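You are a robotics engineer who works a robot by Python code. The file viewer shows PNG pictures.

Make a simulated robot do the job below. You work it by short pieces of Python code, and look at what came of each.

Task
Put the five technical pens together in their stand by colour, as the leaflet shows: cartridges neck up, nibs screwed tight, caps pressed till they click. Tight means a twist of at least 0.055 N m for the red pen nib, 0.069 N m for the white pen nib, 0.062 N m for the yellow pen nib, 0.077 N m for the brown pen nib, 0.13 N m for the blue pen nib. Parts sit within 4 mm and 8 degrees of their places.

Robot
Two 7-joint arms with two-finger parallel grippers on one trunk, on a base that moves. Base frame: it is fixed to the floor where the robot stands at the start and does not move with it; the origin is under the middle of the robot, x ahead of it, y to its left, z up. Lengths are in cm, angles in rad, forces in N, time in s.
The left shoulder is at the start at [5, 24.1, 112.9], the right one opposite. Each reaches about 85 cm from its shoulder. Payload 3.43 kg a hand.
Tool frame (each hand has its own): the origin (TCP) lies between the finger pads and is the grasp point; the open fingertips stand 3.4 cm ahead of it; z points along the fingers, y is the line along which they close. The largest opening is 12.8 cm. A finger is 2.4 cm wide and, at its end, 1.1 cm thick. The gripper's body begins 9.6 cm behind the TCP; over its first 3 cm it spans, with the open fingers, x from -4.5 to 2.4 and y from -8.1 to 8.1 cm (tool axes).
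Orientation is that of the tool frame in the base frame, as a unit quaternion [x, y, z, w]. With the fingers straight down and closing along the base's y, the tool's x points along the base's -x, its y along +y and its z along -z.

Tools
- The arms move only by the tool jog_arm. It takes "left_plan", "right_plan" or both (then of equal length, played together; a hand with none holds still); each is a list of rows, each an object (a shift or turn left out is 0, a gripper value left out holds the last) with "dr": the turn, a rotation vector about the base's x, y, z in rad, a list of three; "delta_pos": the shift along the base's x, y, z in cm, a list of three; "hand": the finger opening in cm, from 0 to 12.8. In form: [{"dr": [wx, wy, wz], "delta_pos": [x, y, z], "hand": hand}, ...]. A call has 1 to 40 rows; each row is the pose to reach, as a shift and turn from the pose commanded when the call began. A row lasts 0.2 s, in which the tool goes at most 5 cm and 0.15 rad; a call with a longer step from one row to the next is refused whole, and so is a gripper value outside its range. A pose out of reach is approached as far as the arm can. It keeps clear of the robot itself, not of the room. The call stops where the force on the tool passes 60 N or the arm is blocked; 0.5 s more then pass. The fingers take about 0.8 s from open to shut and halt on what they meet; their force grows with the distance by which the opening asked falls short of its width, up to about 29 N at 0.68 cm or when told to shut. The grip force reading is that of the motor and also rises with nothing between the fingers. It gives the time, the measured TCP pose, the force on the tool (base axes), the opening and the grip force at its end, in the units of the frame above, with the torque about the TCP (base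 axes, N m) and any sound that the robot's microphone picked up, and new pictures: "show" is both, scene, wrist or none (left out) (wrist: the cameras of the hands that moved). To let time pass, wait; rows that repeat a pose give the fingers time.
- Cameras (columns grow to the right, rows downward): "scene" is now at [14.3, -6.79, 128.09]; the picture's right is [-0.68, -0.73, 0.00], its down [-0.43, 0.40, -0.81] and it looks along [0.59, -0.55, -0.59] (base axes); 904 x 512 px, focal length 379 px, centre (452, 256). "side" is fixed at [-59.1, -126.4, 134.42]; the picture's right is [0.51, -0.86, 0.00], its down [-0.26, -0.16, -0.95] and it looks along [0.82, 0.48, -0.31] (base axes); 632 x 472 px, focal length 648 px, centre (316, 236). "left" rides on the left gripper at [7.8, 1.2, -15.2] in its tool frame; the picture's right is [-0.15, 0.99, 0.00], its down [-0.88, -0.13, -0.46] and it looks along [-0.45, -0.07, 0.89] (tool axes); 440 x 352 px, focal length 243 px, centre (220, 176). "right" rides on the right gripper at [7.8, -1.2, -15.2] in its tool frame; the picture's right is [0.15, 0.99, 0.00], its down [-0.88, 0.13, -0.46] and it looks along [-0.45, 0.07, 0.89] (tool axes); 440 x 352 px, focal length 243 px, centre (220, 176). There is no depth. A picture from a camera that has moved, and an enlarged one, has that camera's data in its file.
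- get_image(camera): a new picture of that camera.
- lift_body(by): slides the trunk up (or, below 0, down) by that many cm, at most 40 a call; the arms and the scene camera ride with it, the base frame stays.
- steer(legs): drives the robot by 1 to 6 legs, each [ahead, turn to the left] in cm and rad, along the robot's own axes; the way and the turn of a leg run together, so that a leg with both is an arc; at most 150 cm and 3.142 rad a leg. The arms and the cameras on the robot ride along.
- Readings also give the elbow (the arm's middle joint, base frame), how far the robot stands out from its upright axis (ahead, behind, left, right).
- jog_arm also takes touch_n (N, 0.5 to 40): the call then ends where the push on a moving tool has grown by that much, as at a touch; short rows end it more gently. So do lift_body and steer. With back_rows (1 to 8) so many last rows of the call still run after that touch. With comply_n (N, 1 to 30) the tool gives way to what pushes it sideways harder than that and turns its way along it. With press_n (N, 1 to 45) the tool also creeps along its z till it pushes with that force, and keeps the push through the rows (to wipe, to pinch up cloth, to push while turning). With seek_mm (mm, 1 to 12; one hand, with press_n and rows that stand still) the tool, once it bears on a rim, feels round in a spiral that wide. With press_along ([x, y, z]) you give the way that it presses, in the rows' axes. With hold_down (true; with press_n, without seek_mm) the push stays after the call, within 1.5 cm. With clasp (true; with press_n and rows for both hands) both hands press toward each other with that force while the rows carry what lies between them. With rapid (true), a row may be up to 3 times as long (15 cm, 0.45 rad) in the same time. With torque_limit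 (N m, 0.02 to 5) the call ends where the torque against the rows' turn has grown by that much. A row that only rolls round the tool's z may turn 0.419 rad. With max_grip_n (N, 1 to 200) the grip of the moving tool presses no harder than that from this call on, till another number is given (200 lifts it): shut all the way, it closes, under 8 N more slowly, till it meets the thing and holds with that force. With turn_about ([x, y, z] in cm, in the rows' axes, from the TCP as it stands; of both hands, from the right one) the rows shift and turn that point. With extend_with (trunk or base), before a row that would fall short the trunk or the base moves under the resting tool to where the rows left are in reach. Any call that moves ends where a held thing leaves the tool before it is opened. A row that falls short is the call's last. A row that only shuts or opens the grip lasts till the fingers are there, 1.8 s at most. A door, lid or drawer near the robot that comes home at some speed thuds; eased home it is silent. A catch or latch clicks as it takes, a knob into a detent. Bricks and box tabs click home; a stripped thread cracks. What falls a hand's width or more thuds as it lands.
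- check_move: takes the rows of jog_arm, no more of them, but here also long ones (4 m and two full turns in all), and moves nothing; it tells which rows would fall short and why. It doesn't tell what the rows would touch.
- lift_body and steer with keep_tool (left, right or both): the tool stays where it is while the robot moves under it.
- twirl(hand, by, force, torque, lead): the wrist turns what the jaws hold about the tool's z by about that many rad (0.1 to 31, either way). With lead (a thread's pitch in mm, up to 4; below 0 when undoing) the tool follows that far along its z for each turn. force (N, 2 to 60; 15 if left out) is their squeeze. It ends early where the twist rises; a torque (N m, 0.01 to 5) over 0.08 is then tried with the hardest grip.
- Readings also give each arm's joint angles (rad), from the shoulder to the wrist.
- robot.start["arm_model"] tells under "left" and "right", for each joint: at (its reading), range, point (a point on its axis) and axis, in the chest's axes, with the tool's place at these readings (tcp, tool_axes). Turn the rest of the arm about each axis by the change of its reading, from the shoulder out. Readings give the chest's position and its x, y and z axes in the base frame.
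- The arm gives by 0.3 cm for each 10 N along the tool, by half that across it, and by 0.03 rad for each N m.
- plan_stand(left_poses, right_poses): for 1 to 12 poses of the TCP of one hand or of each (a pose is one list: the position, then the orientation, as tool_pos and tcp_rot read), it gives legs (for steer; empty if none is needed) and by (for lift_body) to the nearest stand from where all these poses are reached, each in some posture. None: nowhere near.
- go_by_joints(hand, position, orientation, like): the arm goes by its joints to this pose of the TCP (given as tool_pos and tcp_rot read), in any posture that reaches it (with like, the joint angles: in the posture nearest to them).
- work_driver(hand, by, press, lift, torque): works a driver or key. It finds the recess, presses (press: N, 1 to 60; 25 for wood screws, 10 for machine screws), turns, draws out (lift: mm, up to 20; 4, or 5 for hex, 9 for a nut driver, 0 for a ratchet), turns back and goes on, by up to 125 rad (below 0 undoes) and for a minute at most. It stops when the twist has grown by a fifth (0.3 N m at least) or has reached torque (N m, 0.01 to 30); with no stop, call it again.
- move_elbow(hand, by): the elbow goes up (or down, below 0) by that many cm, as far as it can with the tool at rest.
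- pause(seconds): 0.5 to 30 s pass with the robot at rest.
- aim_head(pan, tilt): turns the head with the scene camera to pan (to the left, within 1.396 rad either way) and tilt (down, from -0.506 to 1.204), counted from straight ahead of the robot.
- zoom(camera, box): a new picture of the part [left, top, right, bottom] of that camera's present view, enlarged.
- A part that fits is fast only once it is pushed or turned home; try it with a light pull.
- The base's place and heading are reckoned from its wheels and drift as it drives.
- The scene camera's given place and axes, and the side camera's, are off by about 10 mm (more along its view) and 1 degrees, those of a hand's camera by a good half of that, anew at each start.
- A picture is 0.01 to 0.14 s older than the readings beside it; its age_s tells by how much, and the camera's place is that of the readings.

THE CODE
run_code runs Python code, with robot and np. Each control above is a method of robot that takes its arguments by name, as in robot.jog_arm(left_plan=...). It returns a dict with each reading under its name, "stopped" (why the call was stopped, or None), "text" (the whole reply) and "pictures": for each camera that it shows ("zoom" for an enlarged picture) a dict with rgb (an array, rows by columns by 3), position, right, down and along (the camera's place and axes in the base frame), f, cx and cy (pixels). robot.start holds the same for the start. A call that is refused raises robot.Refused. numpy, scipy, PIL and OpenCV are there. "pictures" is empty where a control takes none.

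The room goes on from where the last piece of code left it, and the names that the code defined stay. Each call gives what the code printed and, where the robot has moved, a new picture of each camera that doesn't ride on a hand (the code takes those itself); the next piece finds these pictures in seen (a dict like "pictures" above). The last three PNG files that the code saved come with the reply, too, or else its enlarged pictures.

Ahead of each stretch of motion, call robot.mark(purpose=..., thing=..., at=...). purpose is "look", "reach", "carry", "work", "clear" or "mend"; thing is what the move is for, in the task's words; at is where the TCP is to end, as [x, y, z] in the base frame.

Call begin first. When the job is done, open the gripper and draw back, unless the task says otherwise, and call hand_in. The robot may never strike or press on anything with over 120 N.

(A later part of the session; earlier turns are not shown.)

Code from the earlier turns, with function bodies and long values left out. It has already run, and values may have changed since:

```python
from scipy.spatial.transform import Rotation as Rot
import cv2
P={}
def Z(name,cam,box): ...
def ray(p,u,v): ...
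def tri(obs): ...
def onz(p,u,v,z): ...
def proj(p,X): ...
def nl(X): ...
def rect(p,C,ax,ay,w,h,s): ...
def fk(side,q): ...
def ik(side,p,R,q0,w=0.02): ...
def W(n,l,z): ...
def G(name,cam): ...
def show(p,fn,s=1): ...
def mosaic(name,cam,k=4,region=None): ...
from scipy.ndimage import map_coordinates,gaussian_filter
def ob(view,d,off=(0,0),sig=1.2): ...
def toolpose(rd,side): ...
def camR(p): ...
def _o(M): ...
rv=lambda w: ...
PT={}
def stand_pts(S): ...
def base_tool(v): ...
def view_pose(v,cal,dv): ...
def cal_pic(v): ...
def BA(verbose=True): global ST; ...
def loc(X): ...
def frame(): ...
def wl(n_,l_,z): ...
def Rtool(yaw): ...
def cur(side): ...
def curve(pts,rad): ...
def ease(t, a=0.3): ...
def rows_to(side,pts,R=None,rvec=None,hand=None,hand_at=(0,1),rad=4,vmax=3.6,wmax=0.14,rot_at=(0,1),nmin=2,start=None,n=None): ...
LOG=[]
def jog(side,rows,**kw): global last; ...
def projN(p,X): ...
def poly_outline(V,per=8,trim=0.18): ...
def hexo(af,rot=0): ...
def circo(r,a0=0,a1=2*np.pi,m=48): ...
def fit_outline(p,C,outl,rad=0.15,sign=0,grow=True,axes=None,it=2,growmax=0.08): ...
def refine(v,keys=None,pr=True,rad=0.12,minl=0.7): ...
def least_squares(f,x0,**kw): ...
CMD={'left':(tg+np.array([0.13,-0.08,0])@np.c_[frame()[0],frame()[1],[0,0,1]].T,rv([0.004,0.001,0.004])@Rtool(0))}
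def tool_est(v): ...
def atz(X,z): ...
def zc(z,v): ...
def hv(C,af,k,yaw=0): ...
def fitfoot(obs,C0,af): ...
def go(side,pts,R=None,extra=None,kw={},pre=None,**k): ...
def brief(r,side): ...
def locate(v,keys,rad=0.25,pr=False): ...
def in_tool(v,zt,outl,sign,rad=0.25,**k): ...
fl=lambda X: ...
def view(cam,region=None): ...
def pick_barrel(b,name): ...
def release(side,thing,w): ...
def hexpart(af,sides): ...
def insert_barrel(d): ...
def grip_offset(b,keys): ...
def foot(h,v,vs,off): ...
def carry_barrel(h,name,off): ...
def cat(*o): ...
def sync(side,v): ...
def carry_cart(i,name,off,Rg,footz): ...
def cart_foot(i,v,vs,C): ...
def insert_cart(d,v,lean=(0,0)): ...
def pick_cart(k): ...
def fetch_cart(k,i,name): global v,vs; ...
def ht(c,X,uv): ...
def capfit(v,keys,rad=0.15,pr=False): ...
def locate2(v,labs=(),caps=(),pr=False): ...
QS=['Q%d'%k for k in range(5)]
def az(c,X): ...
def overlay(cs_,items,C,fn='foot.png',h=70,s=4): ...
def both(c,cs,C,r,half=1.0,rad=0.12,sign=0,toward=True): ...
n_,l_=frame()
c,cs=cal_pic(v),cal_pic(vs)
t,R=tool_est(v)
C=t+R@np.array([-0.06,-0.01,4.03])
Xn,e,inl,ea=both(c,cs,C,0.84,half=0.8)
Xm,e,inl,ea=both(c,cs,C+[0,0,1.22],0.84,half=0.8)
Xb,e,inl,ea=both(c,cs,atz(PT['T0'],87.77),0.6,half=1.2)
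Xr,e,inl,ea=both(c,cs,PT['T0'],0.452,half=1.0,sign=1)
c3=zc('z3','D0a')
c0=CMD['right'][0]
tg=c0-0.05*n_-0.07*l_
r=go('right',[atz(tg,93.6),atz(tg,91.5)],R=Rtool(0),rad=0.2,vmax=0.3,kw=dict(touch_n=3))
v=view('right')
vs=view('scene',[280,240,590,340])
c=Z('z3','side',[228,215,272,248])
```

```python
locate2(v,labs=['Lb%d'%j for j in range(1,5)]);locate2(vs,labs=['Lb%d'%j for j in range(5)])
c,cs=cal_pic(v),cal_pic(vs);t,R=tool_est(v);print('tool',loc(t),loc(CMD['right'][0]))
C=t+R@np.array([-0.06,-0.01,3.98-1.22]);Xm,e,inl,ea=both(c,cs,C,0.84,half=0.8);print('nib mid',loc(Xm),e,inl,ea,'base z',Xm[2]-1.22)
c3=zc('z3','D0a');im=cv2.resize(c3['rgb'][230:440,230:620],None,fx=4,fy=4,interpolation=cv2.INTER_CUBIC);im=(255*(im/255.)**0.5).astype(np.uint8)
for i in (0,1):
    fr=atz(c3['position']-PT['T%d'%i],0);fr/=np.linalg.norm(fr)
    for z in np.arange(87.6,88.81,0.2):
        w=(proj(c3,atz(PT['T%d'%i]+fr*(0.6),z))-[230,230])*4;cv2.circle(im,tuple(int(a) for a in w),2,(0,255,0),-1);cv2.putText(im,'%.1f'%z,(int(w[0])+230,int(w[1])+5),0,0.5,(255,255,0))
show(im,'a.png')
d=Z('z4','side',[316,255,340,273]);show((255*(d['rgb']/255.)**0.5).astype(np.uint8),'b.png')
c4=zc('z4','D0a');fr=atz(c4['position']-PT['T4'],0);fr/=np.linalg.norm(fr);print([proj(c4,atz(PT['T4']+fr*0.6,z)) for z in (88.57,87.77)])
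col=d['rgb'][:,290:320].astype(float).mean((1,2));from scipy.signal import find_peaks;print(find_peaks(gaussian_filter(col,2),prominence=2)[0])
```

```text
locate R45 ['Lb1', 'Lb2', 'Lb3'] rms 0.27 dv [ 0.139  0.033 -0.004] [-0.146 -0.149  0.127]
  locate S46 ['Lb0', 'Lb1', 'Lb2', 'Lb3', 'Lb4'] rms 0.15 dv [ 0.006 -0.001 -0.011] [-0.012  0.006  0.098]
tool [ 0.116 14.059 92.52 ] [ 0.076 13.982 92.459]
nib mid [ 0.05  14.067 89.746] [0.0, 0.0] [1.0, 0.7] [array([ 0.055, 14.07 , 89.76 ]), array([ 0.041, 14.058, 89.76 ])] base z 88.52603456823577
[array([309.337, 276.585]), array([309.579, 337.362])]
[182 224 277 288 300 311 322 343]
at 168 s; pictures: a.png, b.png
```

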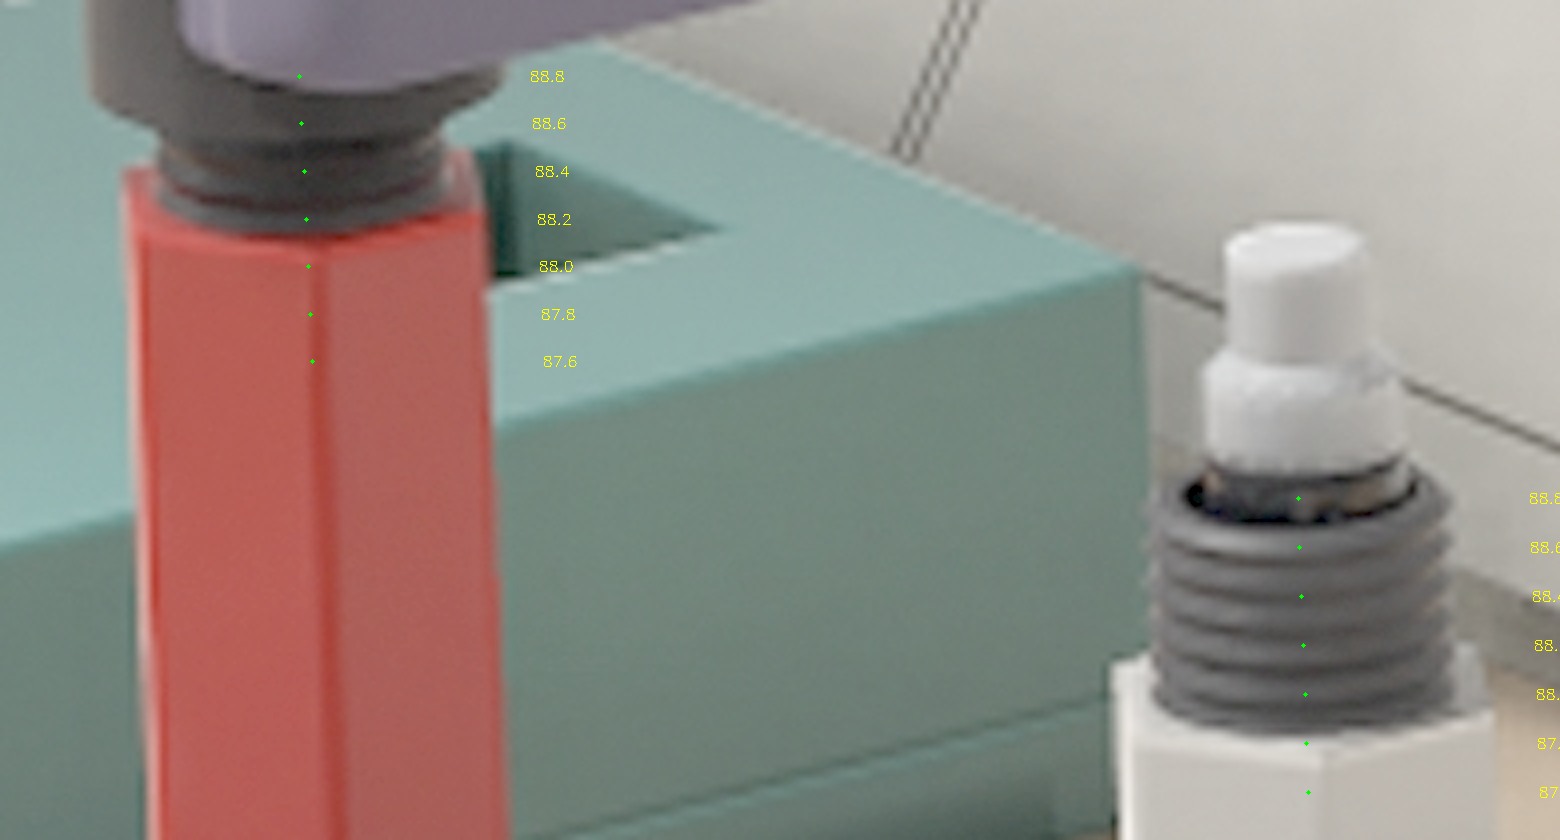

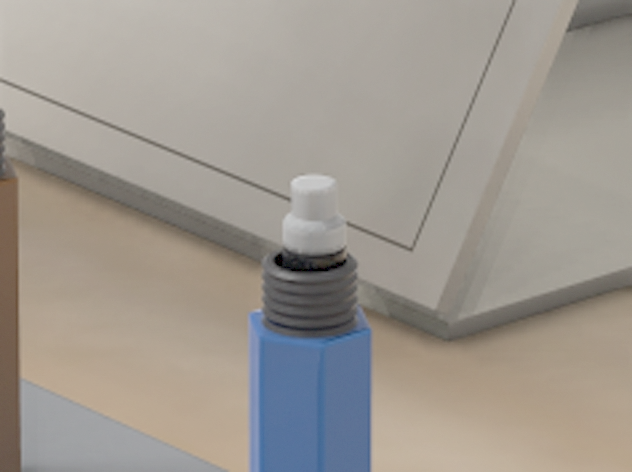

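```python
c1,c2=zc('z1',v),zc('z2',vs)
print('shoulder',fitfoot([(c1,0,(207,187)),(c1,1,(148,209)),(c2,3,(416,375)),(c2,2,(344,336))],atz(PT['H0'],87.8),1.39))
print(r['text'])
```

```text
shoulder (array([0.039, 0.043, 0.269, 0.01 , 1.415]), np.float64(0.012344690764856855))
time: 168.5
left_tool_pos: [58.21, -13.96, 102.99]
left_tcp_rot: [0.984, -0.178, -0.002, 0.0]
left_wrist_force: [0.1, 0.0, 0.1]
left_moment: [-0.01, 0.0, -0.02]
left_gripper_width: 6.0
left_gripper_force: 0.0
left_joint angles: [2.328, 1.484, -1.908, 2.0, -1.328, 1.923, 0.586]
left_elbow: [40.31, 7.29, 115.75]
right_tool_pos: [54.88, -40.54, 92.46]
right_tcp_rot: [0.984, -0.177, -0.001, 0.0]
right_wrist_force: [-0.7, 0.3, -0.4]
right_moment: [-0.01, 0.03, -0.01]
right_gripper_width: 1.64
right_gripper_force: 17.7
right_joint angles: [1.737, -0.302, -1.677, 1.108, -1.358, 1.503, 1.358]
right_elbow: [37.32, -64.79, 118.05]
right joints allow a turn about the tool's z of: [1.047, -4.363]
trunk travel left (down, up): [-30.3, 9.8]
robot x, y, heading: [10.77, -40.13, -0.388]
stands out: [50.9, 28.0, 61.0, 30.5]
chest position: [11.05, -39.84, 113.07]
chest axes: [[0.9237, -0.383, 0.0], [0.383, 0.9237, 0.0], [0.0, 0.0, 1.0]]
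head pan, tilt: [0.002, 0.899]
stopped in row 11 (right hand): the force on the tool changed by as much as was asked; the commanded pose now lies on the row's line, as far along as the tool got
at 168 s; pictures: none, as the robot has not moved
```

```python
sync('right',v);c0=CMD['right'][0];tg=c0-0.085*n_-0.05*l_-[0,0,0.3]
robot.mark(purpose='work',thing='red pen nib',at=fl(tg-[0,0,0.45]))
r=go('right',[tg],R=Rtool(0),vmax=0.3)
last=r=robot.twirl(hand='right',by=12.5,force=15,torque=0.075,lead=1.5);LOG.append(r)
brief(r,'right');print(r['text'])
c=Z('z3','side',[228,215,272,248]);b=Z('z2','scene',[280,265,350,305]);a=Z('z1','right',[185,115,250,175])
```

```text
t=169.6 stop: None | loc [-0.212 13.945 92.13 ] rot [-0.001 -0.004  0.002] F [1.7, 0.0, 0.6] M [-0.01, -0.11, 0.01] w 1.64 g 17.6 q [ 1.73 -0.3  -1.68  1.13 -1.36  1.49  1.37] chestz 113.07
    meas-cmd [-0.243 -0.064 -0.09 ] [-0.001 -0.004  0.002] rows 2
t=214.0 stop: None | loc [-0.256 13.864 92.06 ] rot [ 0.002 -0.     0.055] F [-1.1, -0.4, -0.5] M [-0.04, 0.01, 0.03] w 2.63 g 0.1 q [ 1.72 -0.3  -1.68  1.12 -1.37  1.5   1.31] chestz 113.07
    ['fingers rolled: 12.497', 'strokes: 5']
time: 214.0
left_tool_pos: [58.21, -13.96, 102.99]
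left_tcp_rot: [0.984, -0.178, -0.002, 0.0]
left_wrist_force: [-0.4, -0.5, -0.6]
left_mean force: [0.0, -0.02, -0.1]
left_moment: [0.03, 0.0, 0.0]
left_gripper_width: 6.0
left_gripper_force: 0.0
left_joint angles: [2.328, 1.484, -1.908, 2.0, -1.328, 1.923, 0.586]
left_elbow: [40.31, 7.29, 115.75]
right_tool_pos: [54.59, -40.58, 92.06]
right_tcp_rot: [0.989, -0.151, 0.0, -0.001]
right_wrist_force: [-1.1, -0.4, -0.5]
right_mean force: [0.3, 0.4, -0.16]
right_moment: [-0.04, 0.01, 0.03]
right_gripper_width: 2.63
right_gripper_force: 0.1
right_joint angles: [1.723, -0.295, -1.677, 1.124, -1.37, 1.497, 1.312]
right_elbow: [37.16, -65.0, 117.31]
trunk travel left (down, up): [-30.3, 9.8]
robot x, y, heading: [10.77, -40.13, -0.388]
stands out: [50.6, 28.0, 61.0, 30.4]
chest position: [11.05, -39.84, 113.07]
chest axes: [[0.9237, -0.383, 0.0], [0.383, 0.9237, 0.0], [0.0, 0.0, 1.0]]
head pan, tilt: [0.002, 0.899]
fingers rolled: 12.497
strokes: 5
at 214 s; pictures: scene, side, 579_zoom.png, 580_zoom.png, 581_zoom.png
```

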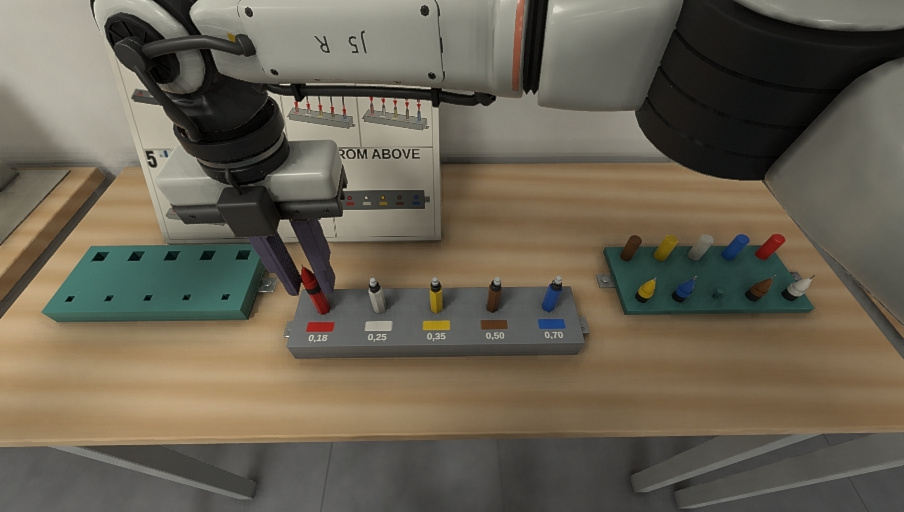

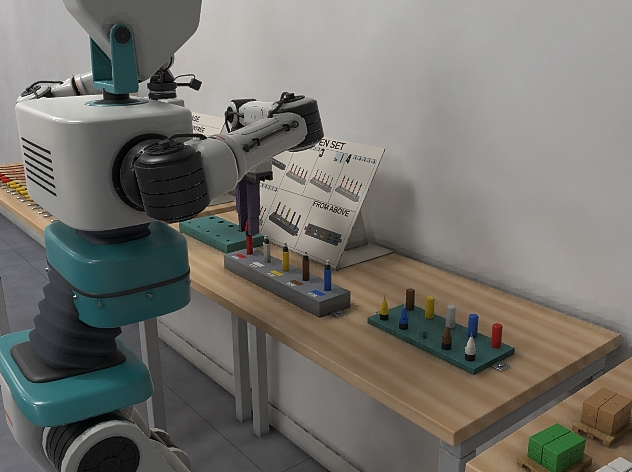

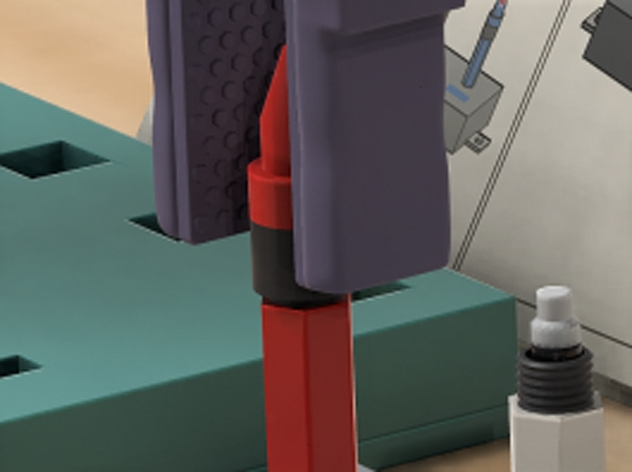

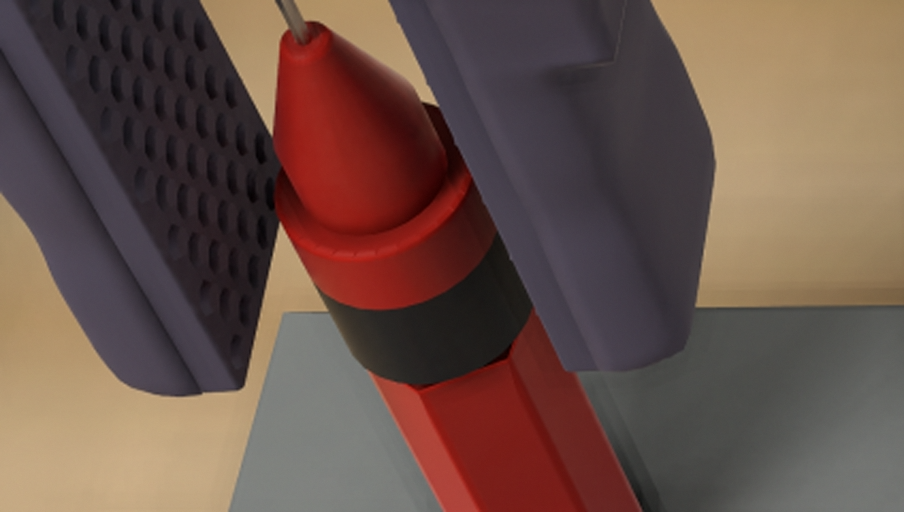

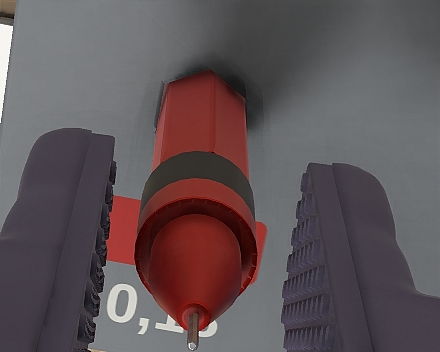

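```python
v=view('right');vs=view('scene',[280,240,590,340])
locate2(v,labs=['Lb%d'%j for j in range(1,5)]);locate2(vs,labs=['Lb%d'%j for j in range(5)])
c,cs=cal_pic(v),cal_pic(vs);t,R=tool_est(v);print('tool',loc(t),loc(CMD['right'][0]),Rot.from_matrix(R@Rtool(0).T).as_rotvec())
Xm,e,inl,ea=both(c,cs,atz(PT['H0'],89.15),0.84,half=0.8);print('nib mid',loc(Xm),e,inl,ea,'base z',Xm[2]-1.22)
```

```text
locate R47 ['Lb2', 'Lb3'] rms 0.36 dv [ 0.106  0.011 -0.017] [-0.058 -0.171  0.403]
  locate S48 ['Lb0', 'Lb1', 'Lb2', 'Lb3', 'Lb4'] rms 0.14 dv [ 0.005 -0.005 -0.01 ] [-0.049  0.004  0.066]
tool [-0.063 13.91  92.001] [ 0.031 14.009 92.22 ] [0.002 0.002 0.055]
nib mid [ 0.014 14.015 89.167] [0.01, 0.01] [1.0, 1.0] [array([ 0.011, 14.007, 89.15 ]), array([ 0.024, 14.029, 89.15 ])] base z 87.94710576484641
at 214 s; pictures: 596_zoom.png, 597_zoom.png, 598_zoom.png
```

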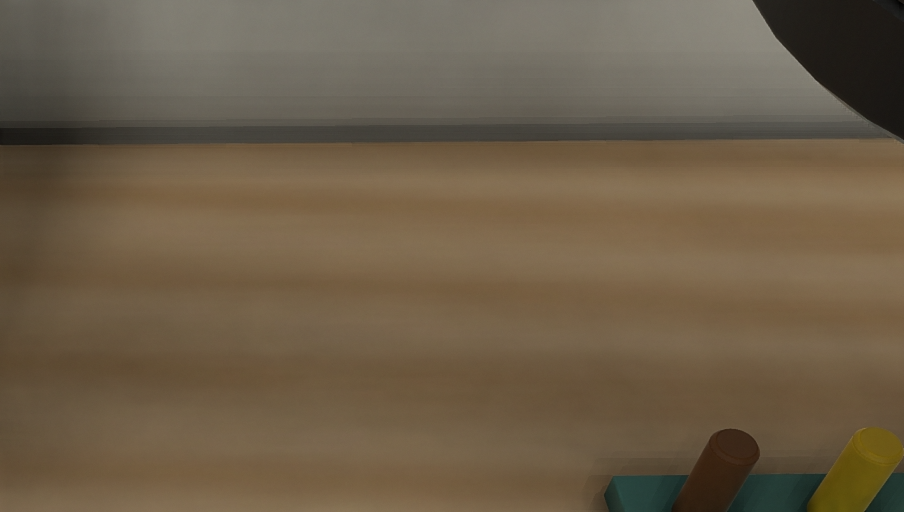

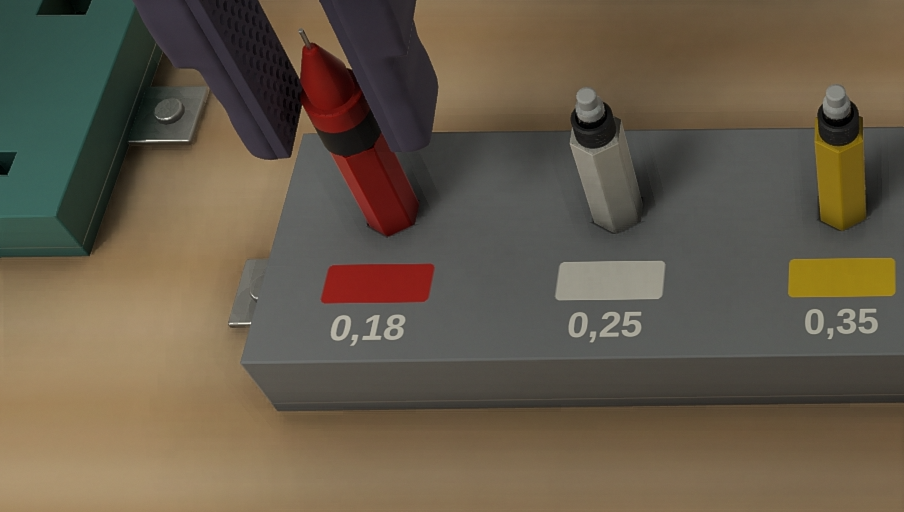

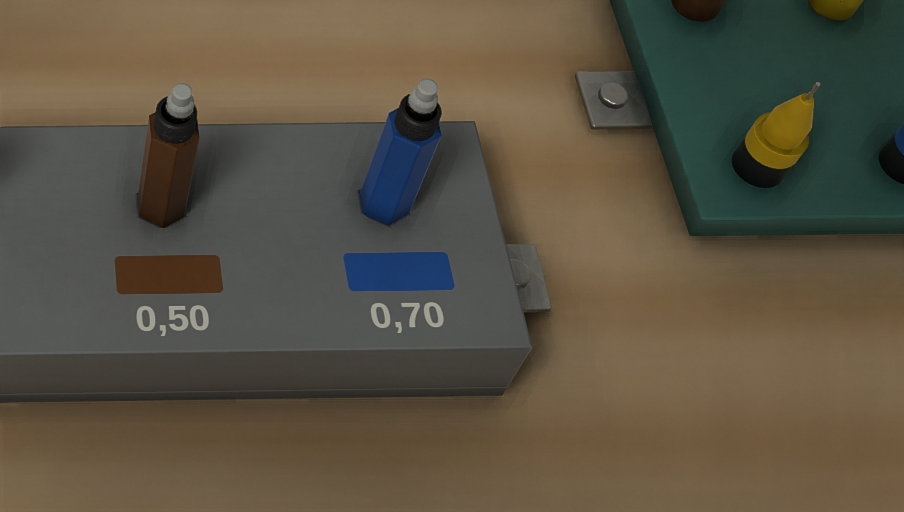

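```python
last=r=robot.twirl(hand='right',by=10,force=15,torque=0.075,lead=1.5);LOG.append(r)
brief(r,'right');print(r['text'])
v=view('right');vs=view('scene',[280,240,590,340])
locate2(v,labs=['Lb%d'%j for j in range(1,5)]);locate2(vs,labs=['Lb%d'%j for j in range(5)])
c,cs=cal_pic(v),cal_pic(vs);t,R=tool_est(v);print('tool',loc(t),Rot.from_matrix(R@Rtool(0).T).as_rotvec())
Xm,e,inl,ea=both(c,cs,atz(PT['H0'],89.03),0.84,half=0.8);print('nib mid',loc(Xm),e,inl,ea,'base z',Xm[2]-1.22)
c=Z('z3','side',[228,215,272,248]);b=Z('z2','scene',[280,265,350,305]);a=Z('z1','right',[185,115,250,175])
```

```text
t=246.1 stop: the twist at the wrist rose to the torque asked for | loc [ 0.052 14.097 92.01 ] rot [ 0.016 -0.003  0.582] F [0.5, 0.7, -1.0] M [-0.02, -0.03, 0.0] w 2.63 g 0.1 q [ 1.7  -0.29 -1.65  1.12 -1.4   1.51  0.78] chestz 113.07
    ['fingers rolled: 6.318', 'strokes: 4', 'stopped: the twist at the wrist rose to the torque asked for']
time: 246.1
left_tool_pos: [58.21, -13.96, 102.99]
left_tcp_rot: [0.984, -0.178, -0.002, 0.0]
left_wrist_force: [0.1, 0.5, -0.7]
left_mean force: [0.26, -0.04, -0.1]
left_moment: [0.01, -0.02, -0.01]
left_gripper_width: 6.0
left_gripper_force: 0.1
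left_joint angles: [2.328, 1.484, -1.908, 2.0, -1.328, 1.923, 0.586]
left_elbow: [40.31, 7.29, 115.75]
right_tool_pos: [54.96, -40.47, 92.01]
right_tcp_rot: [0.994, 0.112, 0.0, -0.008]
right_wrist_force: [0.5, 0.7, -1.0]
right_mean force: [0.15, 0.14, -0.06]
right_moment: [-0.02, -0.03, 0.0]
right_gripper_width: 2.63
right_gripper_force: 0.1
right_joint angles: [1.7, -0.286, -1.651, 1.122, -1.396, 1.508, 0.78]
right_elbow: [37.21, -65.29, 116.9]
trunk travel left (down, up): [-30.3, 9.8]
robot x, y, heading: [10.77, -40.13, -0.388]
stands out: [48.8, 28.0, 61.0, 30.4]
chest position: [11.05, -39.84, 113.07]
chest axes: [[0.9237, -0.383, 0.0], [0.383, 0.9237, 0.0], [0.0, 0.0, 1.0]]
head pan, tilt: [0.002, 0.899]
fingers rolled: 6.318
strokes: 4
stopped: the twist at the wrist rose to the torque asked for
no features
  locate S50 ['Lb0', 'Lb1', 'Lb2', 'Lb3', 'Lb4'] rms 0.14 dv [ 0.005 -0.004 -0.01 ] [-0.053  0.006  0.063]
tool [ 0.049 13.986 91.982] [ 0.016 -0.001  0.583]
nib mid [-0.008 14.02  89.028] [0.01, 0.01] [1.0, 1.0] [array([-0.014, 14.03 , 89.03 ]), array([-0.003, 14.009, 89.03 ])] base z 87.8080279338127
at 246 s; pictures: scene, side, 616_zoom.png, 617_zoom.png, 618_zoom.png
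```

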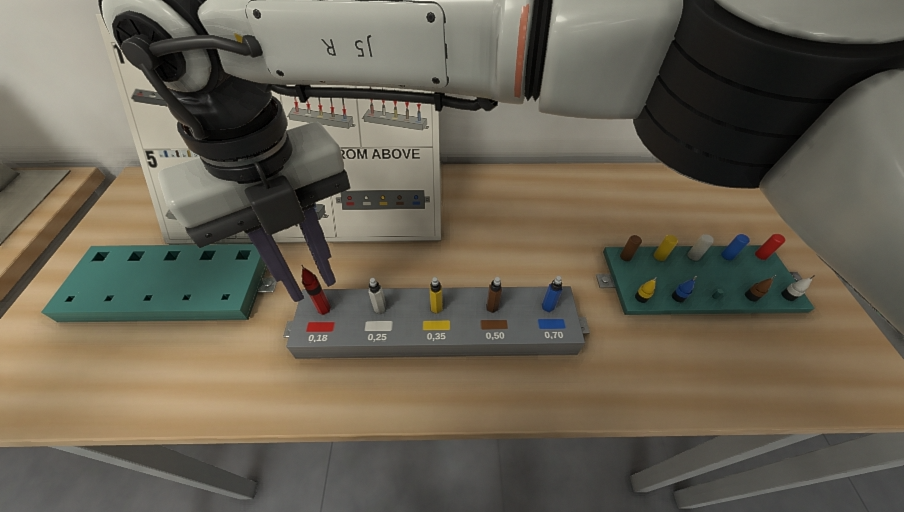

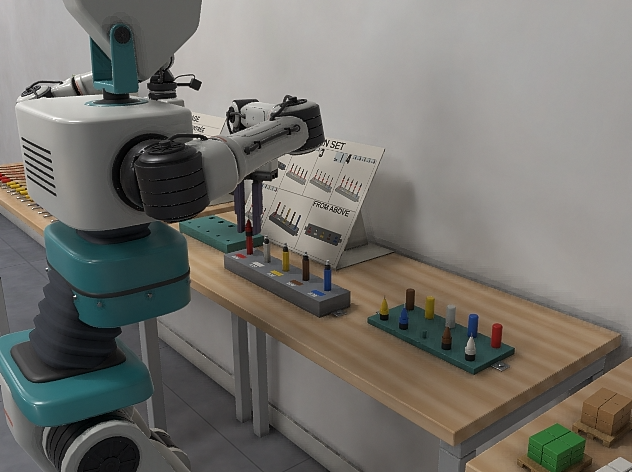

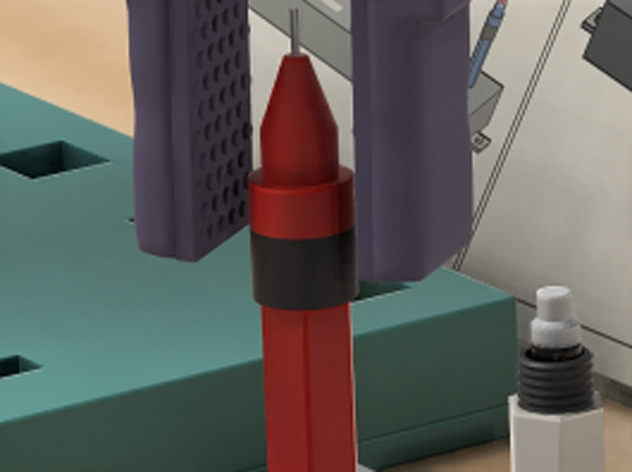

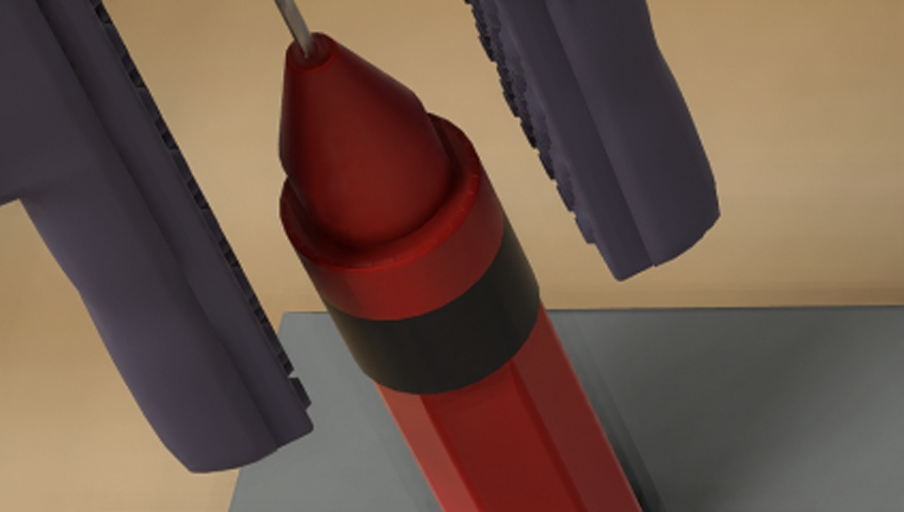

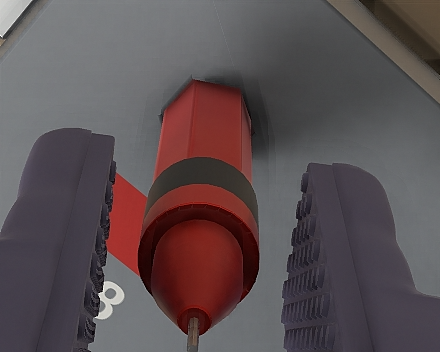

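```python
CMD['right']=(t,R)
robot.mark(purpose='work',thing='red pen nib (check the twist)',at=fl(t))
r=jog('right',[dict(hand=0.0)],max_grip_n=20)
y0=Rot.from_matrix(cur('right')[1]@Rtool(0).T).as_rotvec()[2]
rows=[dict(dr=[0,0,-0.02*(i+1)]) for i in range(18)]
r=jog('right',rows,torque_limit=0.075)
print('turned',Rot.from_matrix(cur('right')[1]@Rtool(0).T).as_rotvec()[2]-y0);print(r['text'])
```

```text
t=247.4 stop: None | loc [ 0.055 14.087 92.01 ] rot [ 0.016 -0.003  0.582] F [-0.3, 0.1, -0.6] M [0.02, 0.0, -0.02] w 1.65 g 16.6 q [ 1.7  -0.29 -1.65  1.12 -1.4   1.51  0.78] chestz 113.07
t=248.6 stop: stopped in row 4 (right hand): the torque grew by the amount asked; the commanded pose is now the measured one | loc [ 0.055 14.087 92.01 ] rot [ 0.014 -0.003  0.54 ] F [0.0, -0.5, -0.3] M [-0.01, 0.03, 0.03] w 1.64 g 16.4 q [ 1.7  -0.29 -1.66  1.12 -1.4   1.51  0.83] chestz 113.07
turned -0.042176982160793575
time: 248.6
left_tool_pos: [58.21, -13.96, 102.99]
left_tcp_rot: [0.984, -0.178, -0.002, 0.0]
left_wrist_force: [0.2, 0.2, 0.2]
left_moment: [0.02, 0.0, 0.04]
left_gripper_width: 6.0
left_gripper_force: 0.1
left_joint angles: [2.328, 1.484, -1.908, 2.0, -1.328, 1.923, 0.586]
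left_elbow: [40.31, 7.29, 115.75]
right_tool_pos: [54.96, -40.48, 92.01]
right_tcp_rot: [0.996, 0.091, 0.0, -0.007]
right_wrist_force: [0.0, -0.5, -0.3]
right_moment: [-0.01, 0.03, 0.03]
right_gripper_width: 1.64
right_gripper_force: 16.4
right_joint angles: [1.702, -0.286, -1.655, 1.124, -1.395, 1.506, 0.827]
right_elbow: [37.45, -65.34, 116.65]
right joints allow a turn about the tool's z of: [2.094, -3.84]
trunk travel left (down, up): [-30.3, 9.8]
robot x, y, heading: [10.77, -40.13, -0.388]
stands out: [49.1, 28.0, 61.0, 30.4]
chest position: [11.05, -39.84, 113.07]
chest axes: [[0.9238, -0.383, 0.0], [0.383, 0.9238, 0.0], [0.0, 0.0, 1.0]]
head pan, tilt: [0.002, 0.899]
stopped in row 4 (right hand): the torque grew by the amount asked; the commanded pose is now the measured one
at 249 s; pictures: scene, side
```

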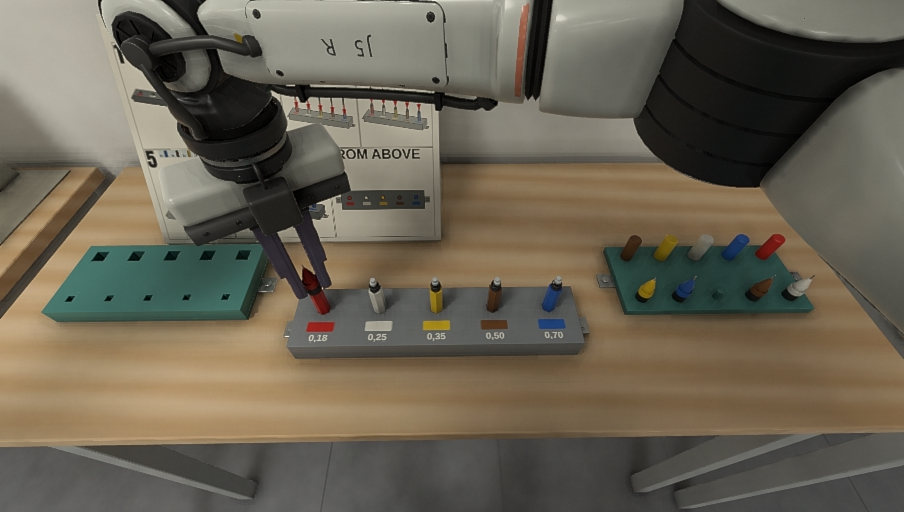

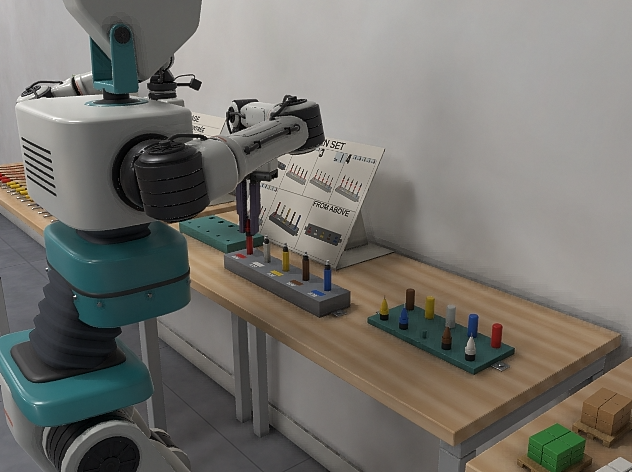

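```python
CMD['right']=(t,cur('right')[1])
release('right','red pen nib',3.4)
def reach_nib(k,name):
    global v
    c0=CMD['right'][0];tg=atz(PT[k],86.5)
    robot.mark(purpose='reach',thing=name+' pen nib',at=fl(atz(tg,85.1)))
    r=go('right',[atz(c0,98.0),atz(tg,95.5),tg],R=Rtool(0),rad=[(1.2,4),(5,3.5)],rot_at=(0.1,0.75),hand=3.4)
    v=view('right');locate2(v,caps=QS);t,R=tool_est(v);print('  tool',loc(t),'cmd',loc(CMD['right'][0]),'nib in tool',R.T@(atz(PT[k],82.4)-t))
def grip_nib(k):
    global v
    sync('right',v);tg=atz(PT[k],85.1)
    r=go('right',[tg],R=Rtool(0),vmax=0.6,extra=[dict(hand=0.0)],kw=dict(max_grip_n=18))
    assert 1.55<r['right_gripper_width']<1.75
    v=view('right');locate2(v,caps=QS);t,R=tool_est(v);print('  tool',loc(t),'cmd',loc(CMD['right'][0]),'nib in tool',R.T@(atz(PT[k],82.4)-t))
    o=in_tool(v,t[2]-82.36,circo(0.84,-1.2,1.2,30),0,rad=0.15,grow=False,growmax=0)
    sync('right',v);return o
def carry_nib(i,name,o):
    global v,vs
    n_,l_=frame();tg=atz(PT['H%d'%i]-0.7*o[0]*n_,91.4+o[2])
    robot.mark(purpose='carry',thing=name+' pen nib',at=fl(atz(tg,92.2)))
    r=go('right',[atz(CMD['right'][0],96.3),atz(tg,96.3),tg],R=Rtool(0),rad=[(4,4),(4,1.8)])
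    v=view('right');vs=view('scene',[280,240,590,340])
    locate2(v,labs=['Lb%d'%j for j in range(5) if j!=i]);locate2(vs,labs=['Lb%d'%j for j in range(5)])
    c,cs=cal_pic(v),cal_pic(vs);t,R=tool_est(v);print('  tool',loc(t),'cmd',loc(CMD['right'][0]))
    C=t+R@o;Xm,e,inl,ea=both(c,cs,C,0.84,half=0.8);print('  nib mid',loc(Xm),e,inl,'pred',loc(C))
    Xb,e,inl,ea=both(c,cs,atz(PT['H%d'%i],87.8),0.6,half=1.2);print('  thread foot',loc(Xb),e,inl)
    overlay((c,cs),[(Xm,0.84,(255,0,255)),(Xb,0.6,(0,255,0)),(Xb,-1.39,(0,255,255))],Xb+[0,0,1.5])
    return Xm,Xb
reach_nib('N4','white')
o=grip_nib('N4')
Xm,Xb=carry_nib(1,'white',o)
```

```text
t=249.4 stop: None | loc [ 0.055 14.087 92.01 ] rot [ 0.014 -0.003  0.54 ] F [-0.6, -0.2, 0.6] M [0.01, 0.01, 0.04] w 3.41 g 0.1 q [ 1.7  -0.29 -1.66  1.12 -1.4   1.51  0.83] chestz 113.07
t=254.8 stop: None | loc [  2.348 -47.617  86.4  ] rot [-0.001  0.004  0.002] F [-0.9, 0.5, -0.1] M [0.0, -0.02, -0.02] w 3.41 g 0.0 q [ 1.62  1.26 -1.74  1.58 -1.56  1.46  0.29] chestz 113.12
    meas-cmd [-0.14  -0.076 -0.1  ] [-0.001  0.004  0.002] rows 25
  locate R51 ['Q2', 'Q3', 'Q4'] rms 0.61 dv [ 0.01   0.026 -0.02 ] [ 0.115 -0.001 -0.311]
  tool [  2.273 -47.7    86.351] cmd [  2.489 -47.541  86.5  ] nib in tool [ 0.236 -0.165  3.949]
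t=257.3 stop: None | loc [  2.634 -47.553  85.25 ] rot [ 0.003 -0.007 -0.004] F [-1.4, 0.7, 0.7] M [0.0, 0.04, 0.0] w 1.64 g 16.8 q [ 1.6   1.25 -1.74  1.57 -1.56  1.42  0.3 ] chestz 113.12
    meas-cmd [ 0.145 -0.012  0.15 ] [ 0.003 -0.007 -0.004] rows 5
  locate R52 ['Q2', 'Q3', 'Q4'] rms 0.71 dv [-0.008  0.071 -0.076] [ 0.004  0.132 -0.753]
  tool [  2.622 -47.518  85.137] cmd [  2.489 -47.541  85.1  ] nib in tool [-0.143  0.035  2.737]
  in tool [-0.063 -0.015  2.777] g 0.000 rms 0.25 inl 0.97
t=262.4 stop: None | loc [ 0.178  6.991 94.23 ] rot [ 0.002 -0.002  0.004] F [-0.6, -0.6, 0.4] M [0.01, -0.02, -0.01] w 1.64 g 16.7 q [ 1.76 -0.06 -1.64  1.39 -1.37  1.53  1.4 ] chestz 113.11
    meas-cmd [ 0.134 -0.014  0.053] [ 0.002 -0.002  0.004] rows 23
  locate R53 ['Lb2', 'Lb3', 'Lb4'] rms 0.24 dv [ 0.09   0.024 -0.023] [-0.059 -0.186 -0.117]
  locate S54 ['Lb0', 'Lb1', 'Lb2', 'Lb3', 'Lb4'] rms 0.15 dv [ 0.006 -0.005 -0.008] [-0.059 -0.018  0.078]
  tool [ 0.23   7.113 94.218] cmd [ 0.044  7.004 94.177]
  nib mid [ 0.146  7.138 91.381] [0.01, 0.01] [1.0, 0.9] pred [ 0.17   7.129 91.441]
  thread foot [ 0.034  7.037 87.819] [0.01, 0.01] [1.0, 1.0]
at 262 s; pictures: scene, side, foot.png
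```

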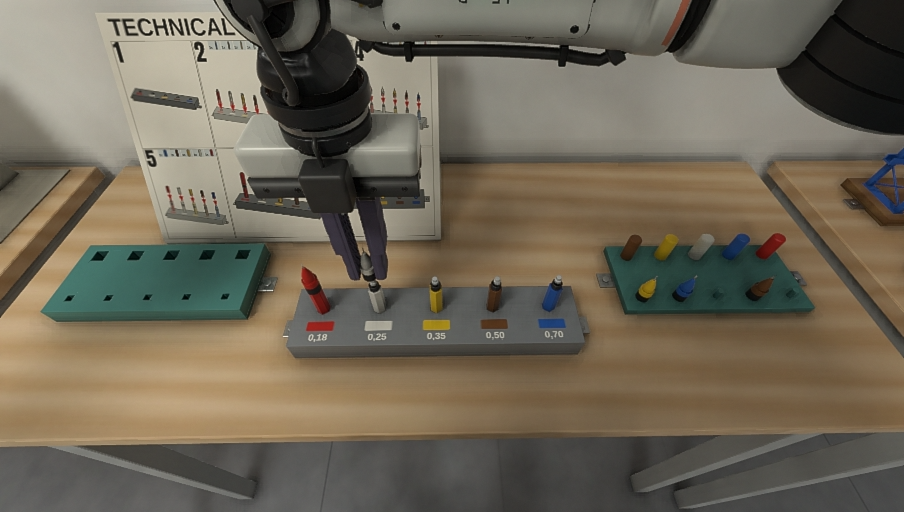

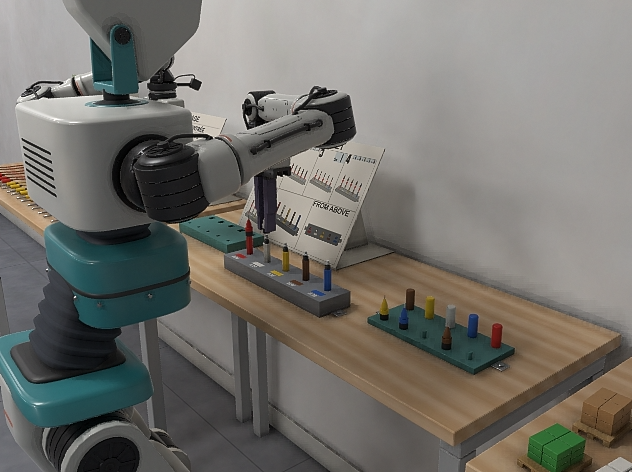

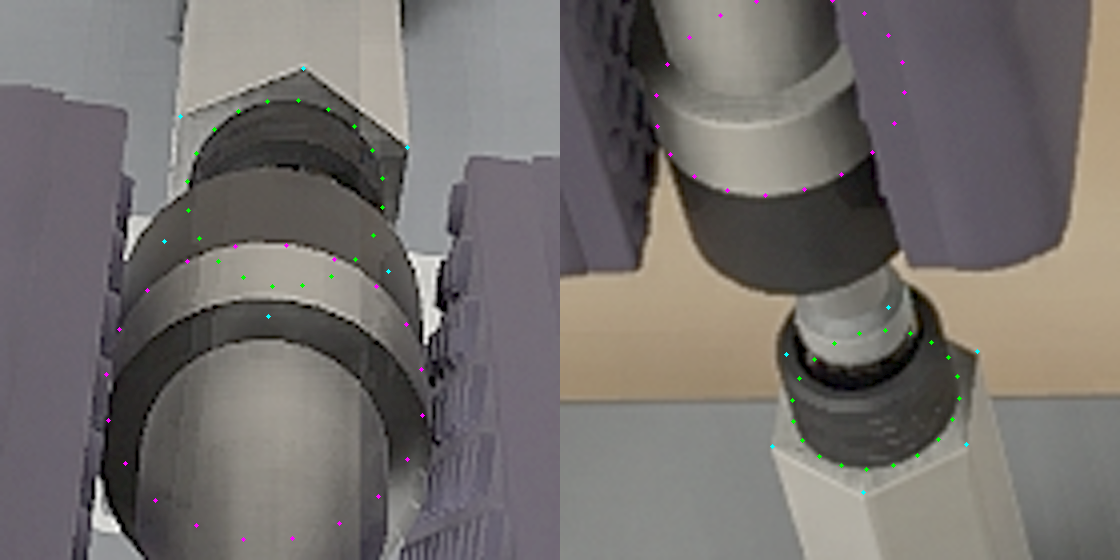

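```python
def set_nib(i,Xm,Xb,gain=0.9):
    global v,vs
    sync('right',v);c0=CMD['right'][0];aim=(Xb+PT['H%d'%i])/2
    tg=c0+gain*atz(aim-Xm,0);z=c0[2]-(Xm[2]-89.45)
    r=go('right',[atz(tg,c0[2]-0.6),atz(tg,z)],R=Rtool(0),rad=0.2,vmax=0.3,kw=dict(touch_n=8))
    v=view('right');vs=view('scene',[280,240,590,340])
    locate2(v,labs=['Lb%d'%j for j in range(5) if j!=i]);locate2(vs,labs=['Lb%d'%j for j in range(5)])
    c,cs=cal_pic(v),cal_pic(vs);t,R=tool_est(v);print('  tool',loc(t),'cmd',loc(CMD['right'][0]))
    X,e,inl,ea=both(c,cs,t+R@o,0.84,half=0.8);print('  nib mid',loc(X),e,inl)
    side_pic(i);return X
def side_pic(i,z=88.6,fn='side.png'):
    u=proj(zc(dict(P['p1_side']),'D0a'),atz(PT['H%d'%i],z));p=Z('z3','side',[u[0]-26,u[1]-21,u[0]+26,u[1]+18]);show((255*(p['rgb']/255.)**0.7).astype(np.uint8),fn)
X=set_nib(1,Xm,Xb)
```

```text
t=264.5 stop: None | loc [-0.004  7.051 92.33 ] rot [-0.    -0.002  0.004] F [0.1, 0.2, 0.2] M [0.01, 0.0, 0.02] w 1.64 g 16.4 q [ 1.73 -0.06 -1.66  1.41 -1.4   1.5   1.42] chestz 113.11
    meas-cmd [-0.119  0.043  0.043] [-0.    -0.002  0.004] rows 10
  locate R55 ['Lb3', 'Lb4'] rms 0.10 dv [-0.024  0.035 -0.004] [ 0.076  0.059 -0.256]
  locate S56 ['Lb0', 'Lb1', 'Lb2', 'Lb3', 'Lb4'] rms 0.15 dv [ 0.004 -0.004 -0.007] [-0.052  0.     0.071]
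  tool [-0.005  7.029 92.409] cmd [ 0.115  7.007 92.287]
  nib mid [-0.081  7.043 89.583] [0.0, 0.0] [1.0, 0.9]
at 265 s; pictures: scene, side, side.png
```

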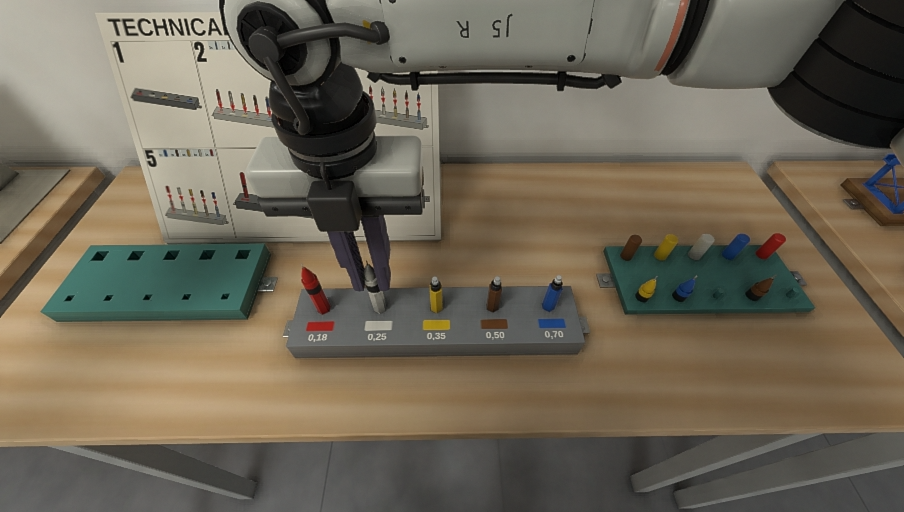

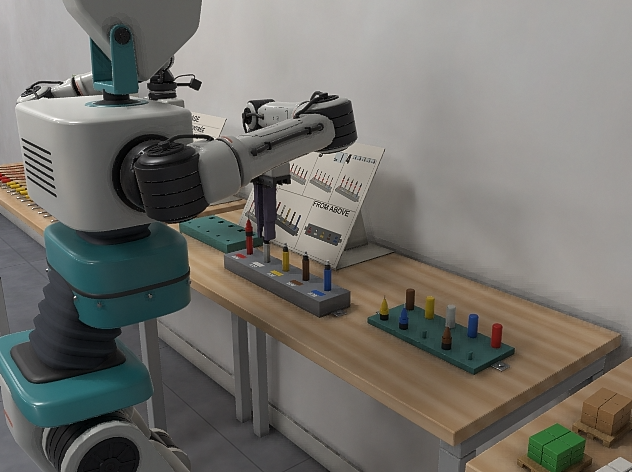

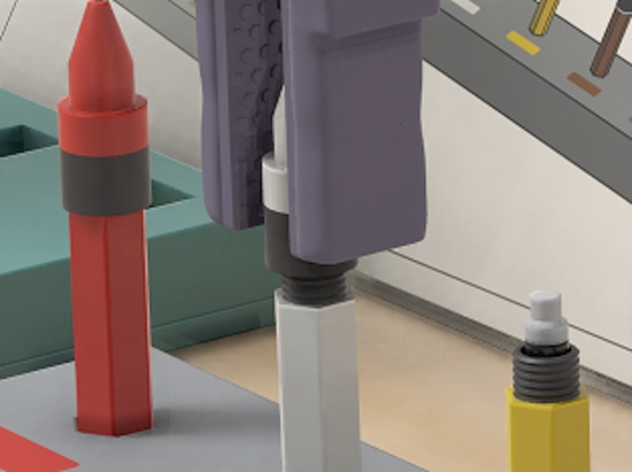

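```python
def shoulder(i):
    c,cs=cal_pic(v),cal_pic(vs);C=atz(PT['H%d'%i],87.85)
    f1=fit_outline(c,C,hexpart(1.39,[0,5]),grow=False,rad=0.15,growmax=0);f2=fit_outline(cs,C,hexpart(1.39,[2,3]),grow=False,rad=0.15,growmax=0)
    X,e=tri([(c,*f1['uv']),(cs,*f2['uv'])]);print('  shoulder',loc(X),e,f1['inl'],f2['inl'])
shoulder(1)
tg=CMD['right'][0]-[0,0,0.22]+0.03*n_
robot.mark(purpose='work',thing='white pen nib',at=fl(tg-[0,0,0.45]))
r=go('right',[tg],vmax=0.15,kw=dict(touch_n=6))
side_pic(1)
```

```text
shoulder [-0.039  7.037 87.824] [0.0, 0.0] 1.0 1.0
t=265.1 stop: None | loc [ 0.036  6.97  92.33 ] rot [-0.001 -0.004  0.004] F [0.2, -0.4, 1.9] M [-0.03, -0.01, -0.04] w 1.64 g 16.9 q [ 1.73 -0.06 -1.66  1.41 -1.4   1.5   1.42] chestz 113.11
    meas-cmd [-0.108 -0.037  0.263] [-0.001 -0.004  0.004] rows 2
at 265 s; pictures: scene, side, side.png
```

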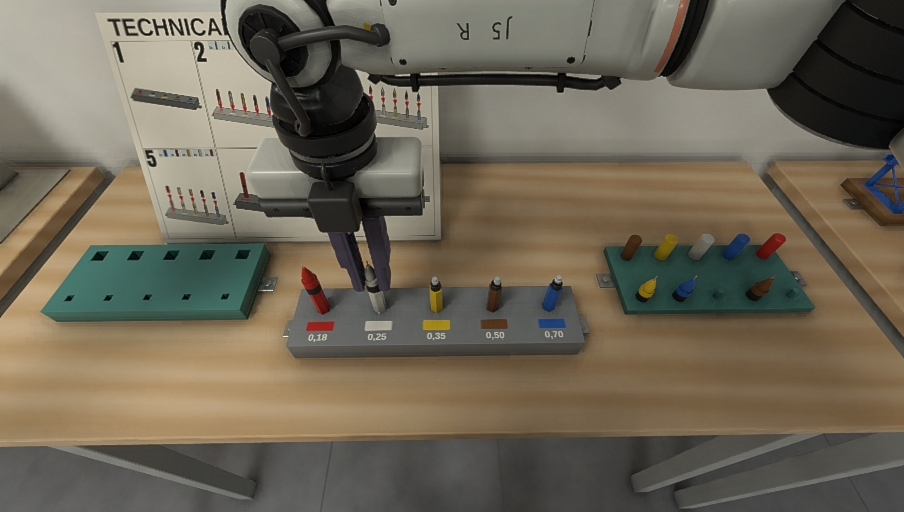

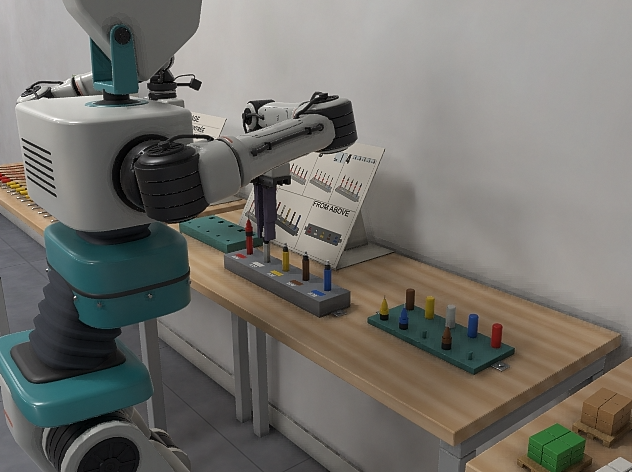

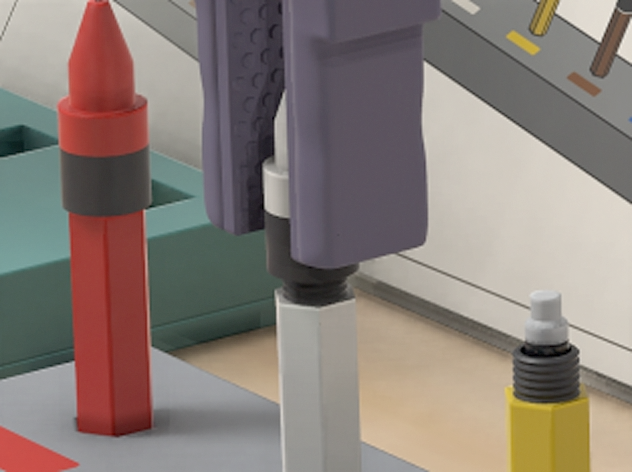

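```python
def screw(i,tq,by=22):
    global last,v,vs
    last=r=robot.twirl(hand='right',by=by,force=15,torque=tq,lead=1.5);LOG.append(r);brief(r,'right')
    v=view('right');vs=view('scene',[280,240,590,340])
    locate2(v,labs=['Lb%d'%j for j in range(5) if j!=i]);locate2(vs,labs=['Lb%d'%j for j in range(5)])
    c,cs=cal_pic(v),cal_pic(vs);t,R=tool_est(v);print('  tool',loc(t));CMD['right']=(t,R)
    Xm,e,inl,ea=both(c,cs,atz(PT['H%d'%i],89.03),0.84,half=0.8);print('  nib mid',loc(Xm),e,inl,ea)
    side_pic(i);p=Z('z1','right',[185,115,250,185]);show(p,'hand.png')
    return r
r=screw(1,0.092)
```

```text
t=335.7 stop: the twist at the wrist rose to the torque asked for | loc [-0.034  6.901 91.87 ] rot [0.003 0.008 0.494] F [0.8, 0.7, 0.6] M [0.02, -0.02, -0.01] w 2.73 g 0.0 q [ 1.67 -0.05 -1.6   1.4  -1.46  1.55  0.92] chestz 113.11
    ['fingers rolled: 19.007', 'strokes: 8', 'stopped: the twist at the wrist rose to the torque asked for']
  locate R57 ['Lb3'] rms 0.25 dv [ 0.085  0.041 -0.075] [ 0.314 -0.294  0.159]
  locate S58 ['Lb0', 'Lb1', 'Lb2', 'Lb3', 'Lb4'] rms 0.15 dv [ 0.005 -0.004 -0.008] [-0.053  0.001  0.066]
  tool [ 0.006  7.024 91.897]
  nib mid [ 0.023  7.019 88.995] [0.0, 0.0] [1.0, 1.0] [array([ 0.034,  7.03 , 89.03 ]), array([ 0.001,  7.007, 89.03 ])]
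at 336 s; pictures: scene, side, side.png, hand.png
```

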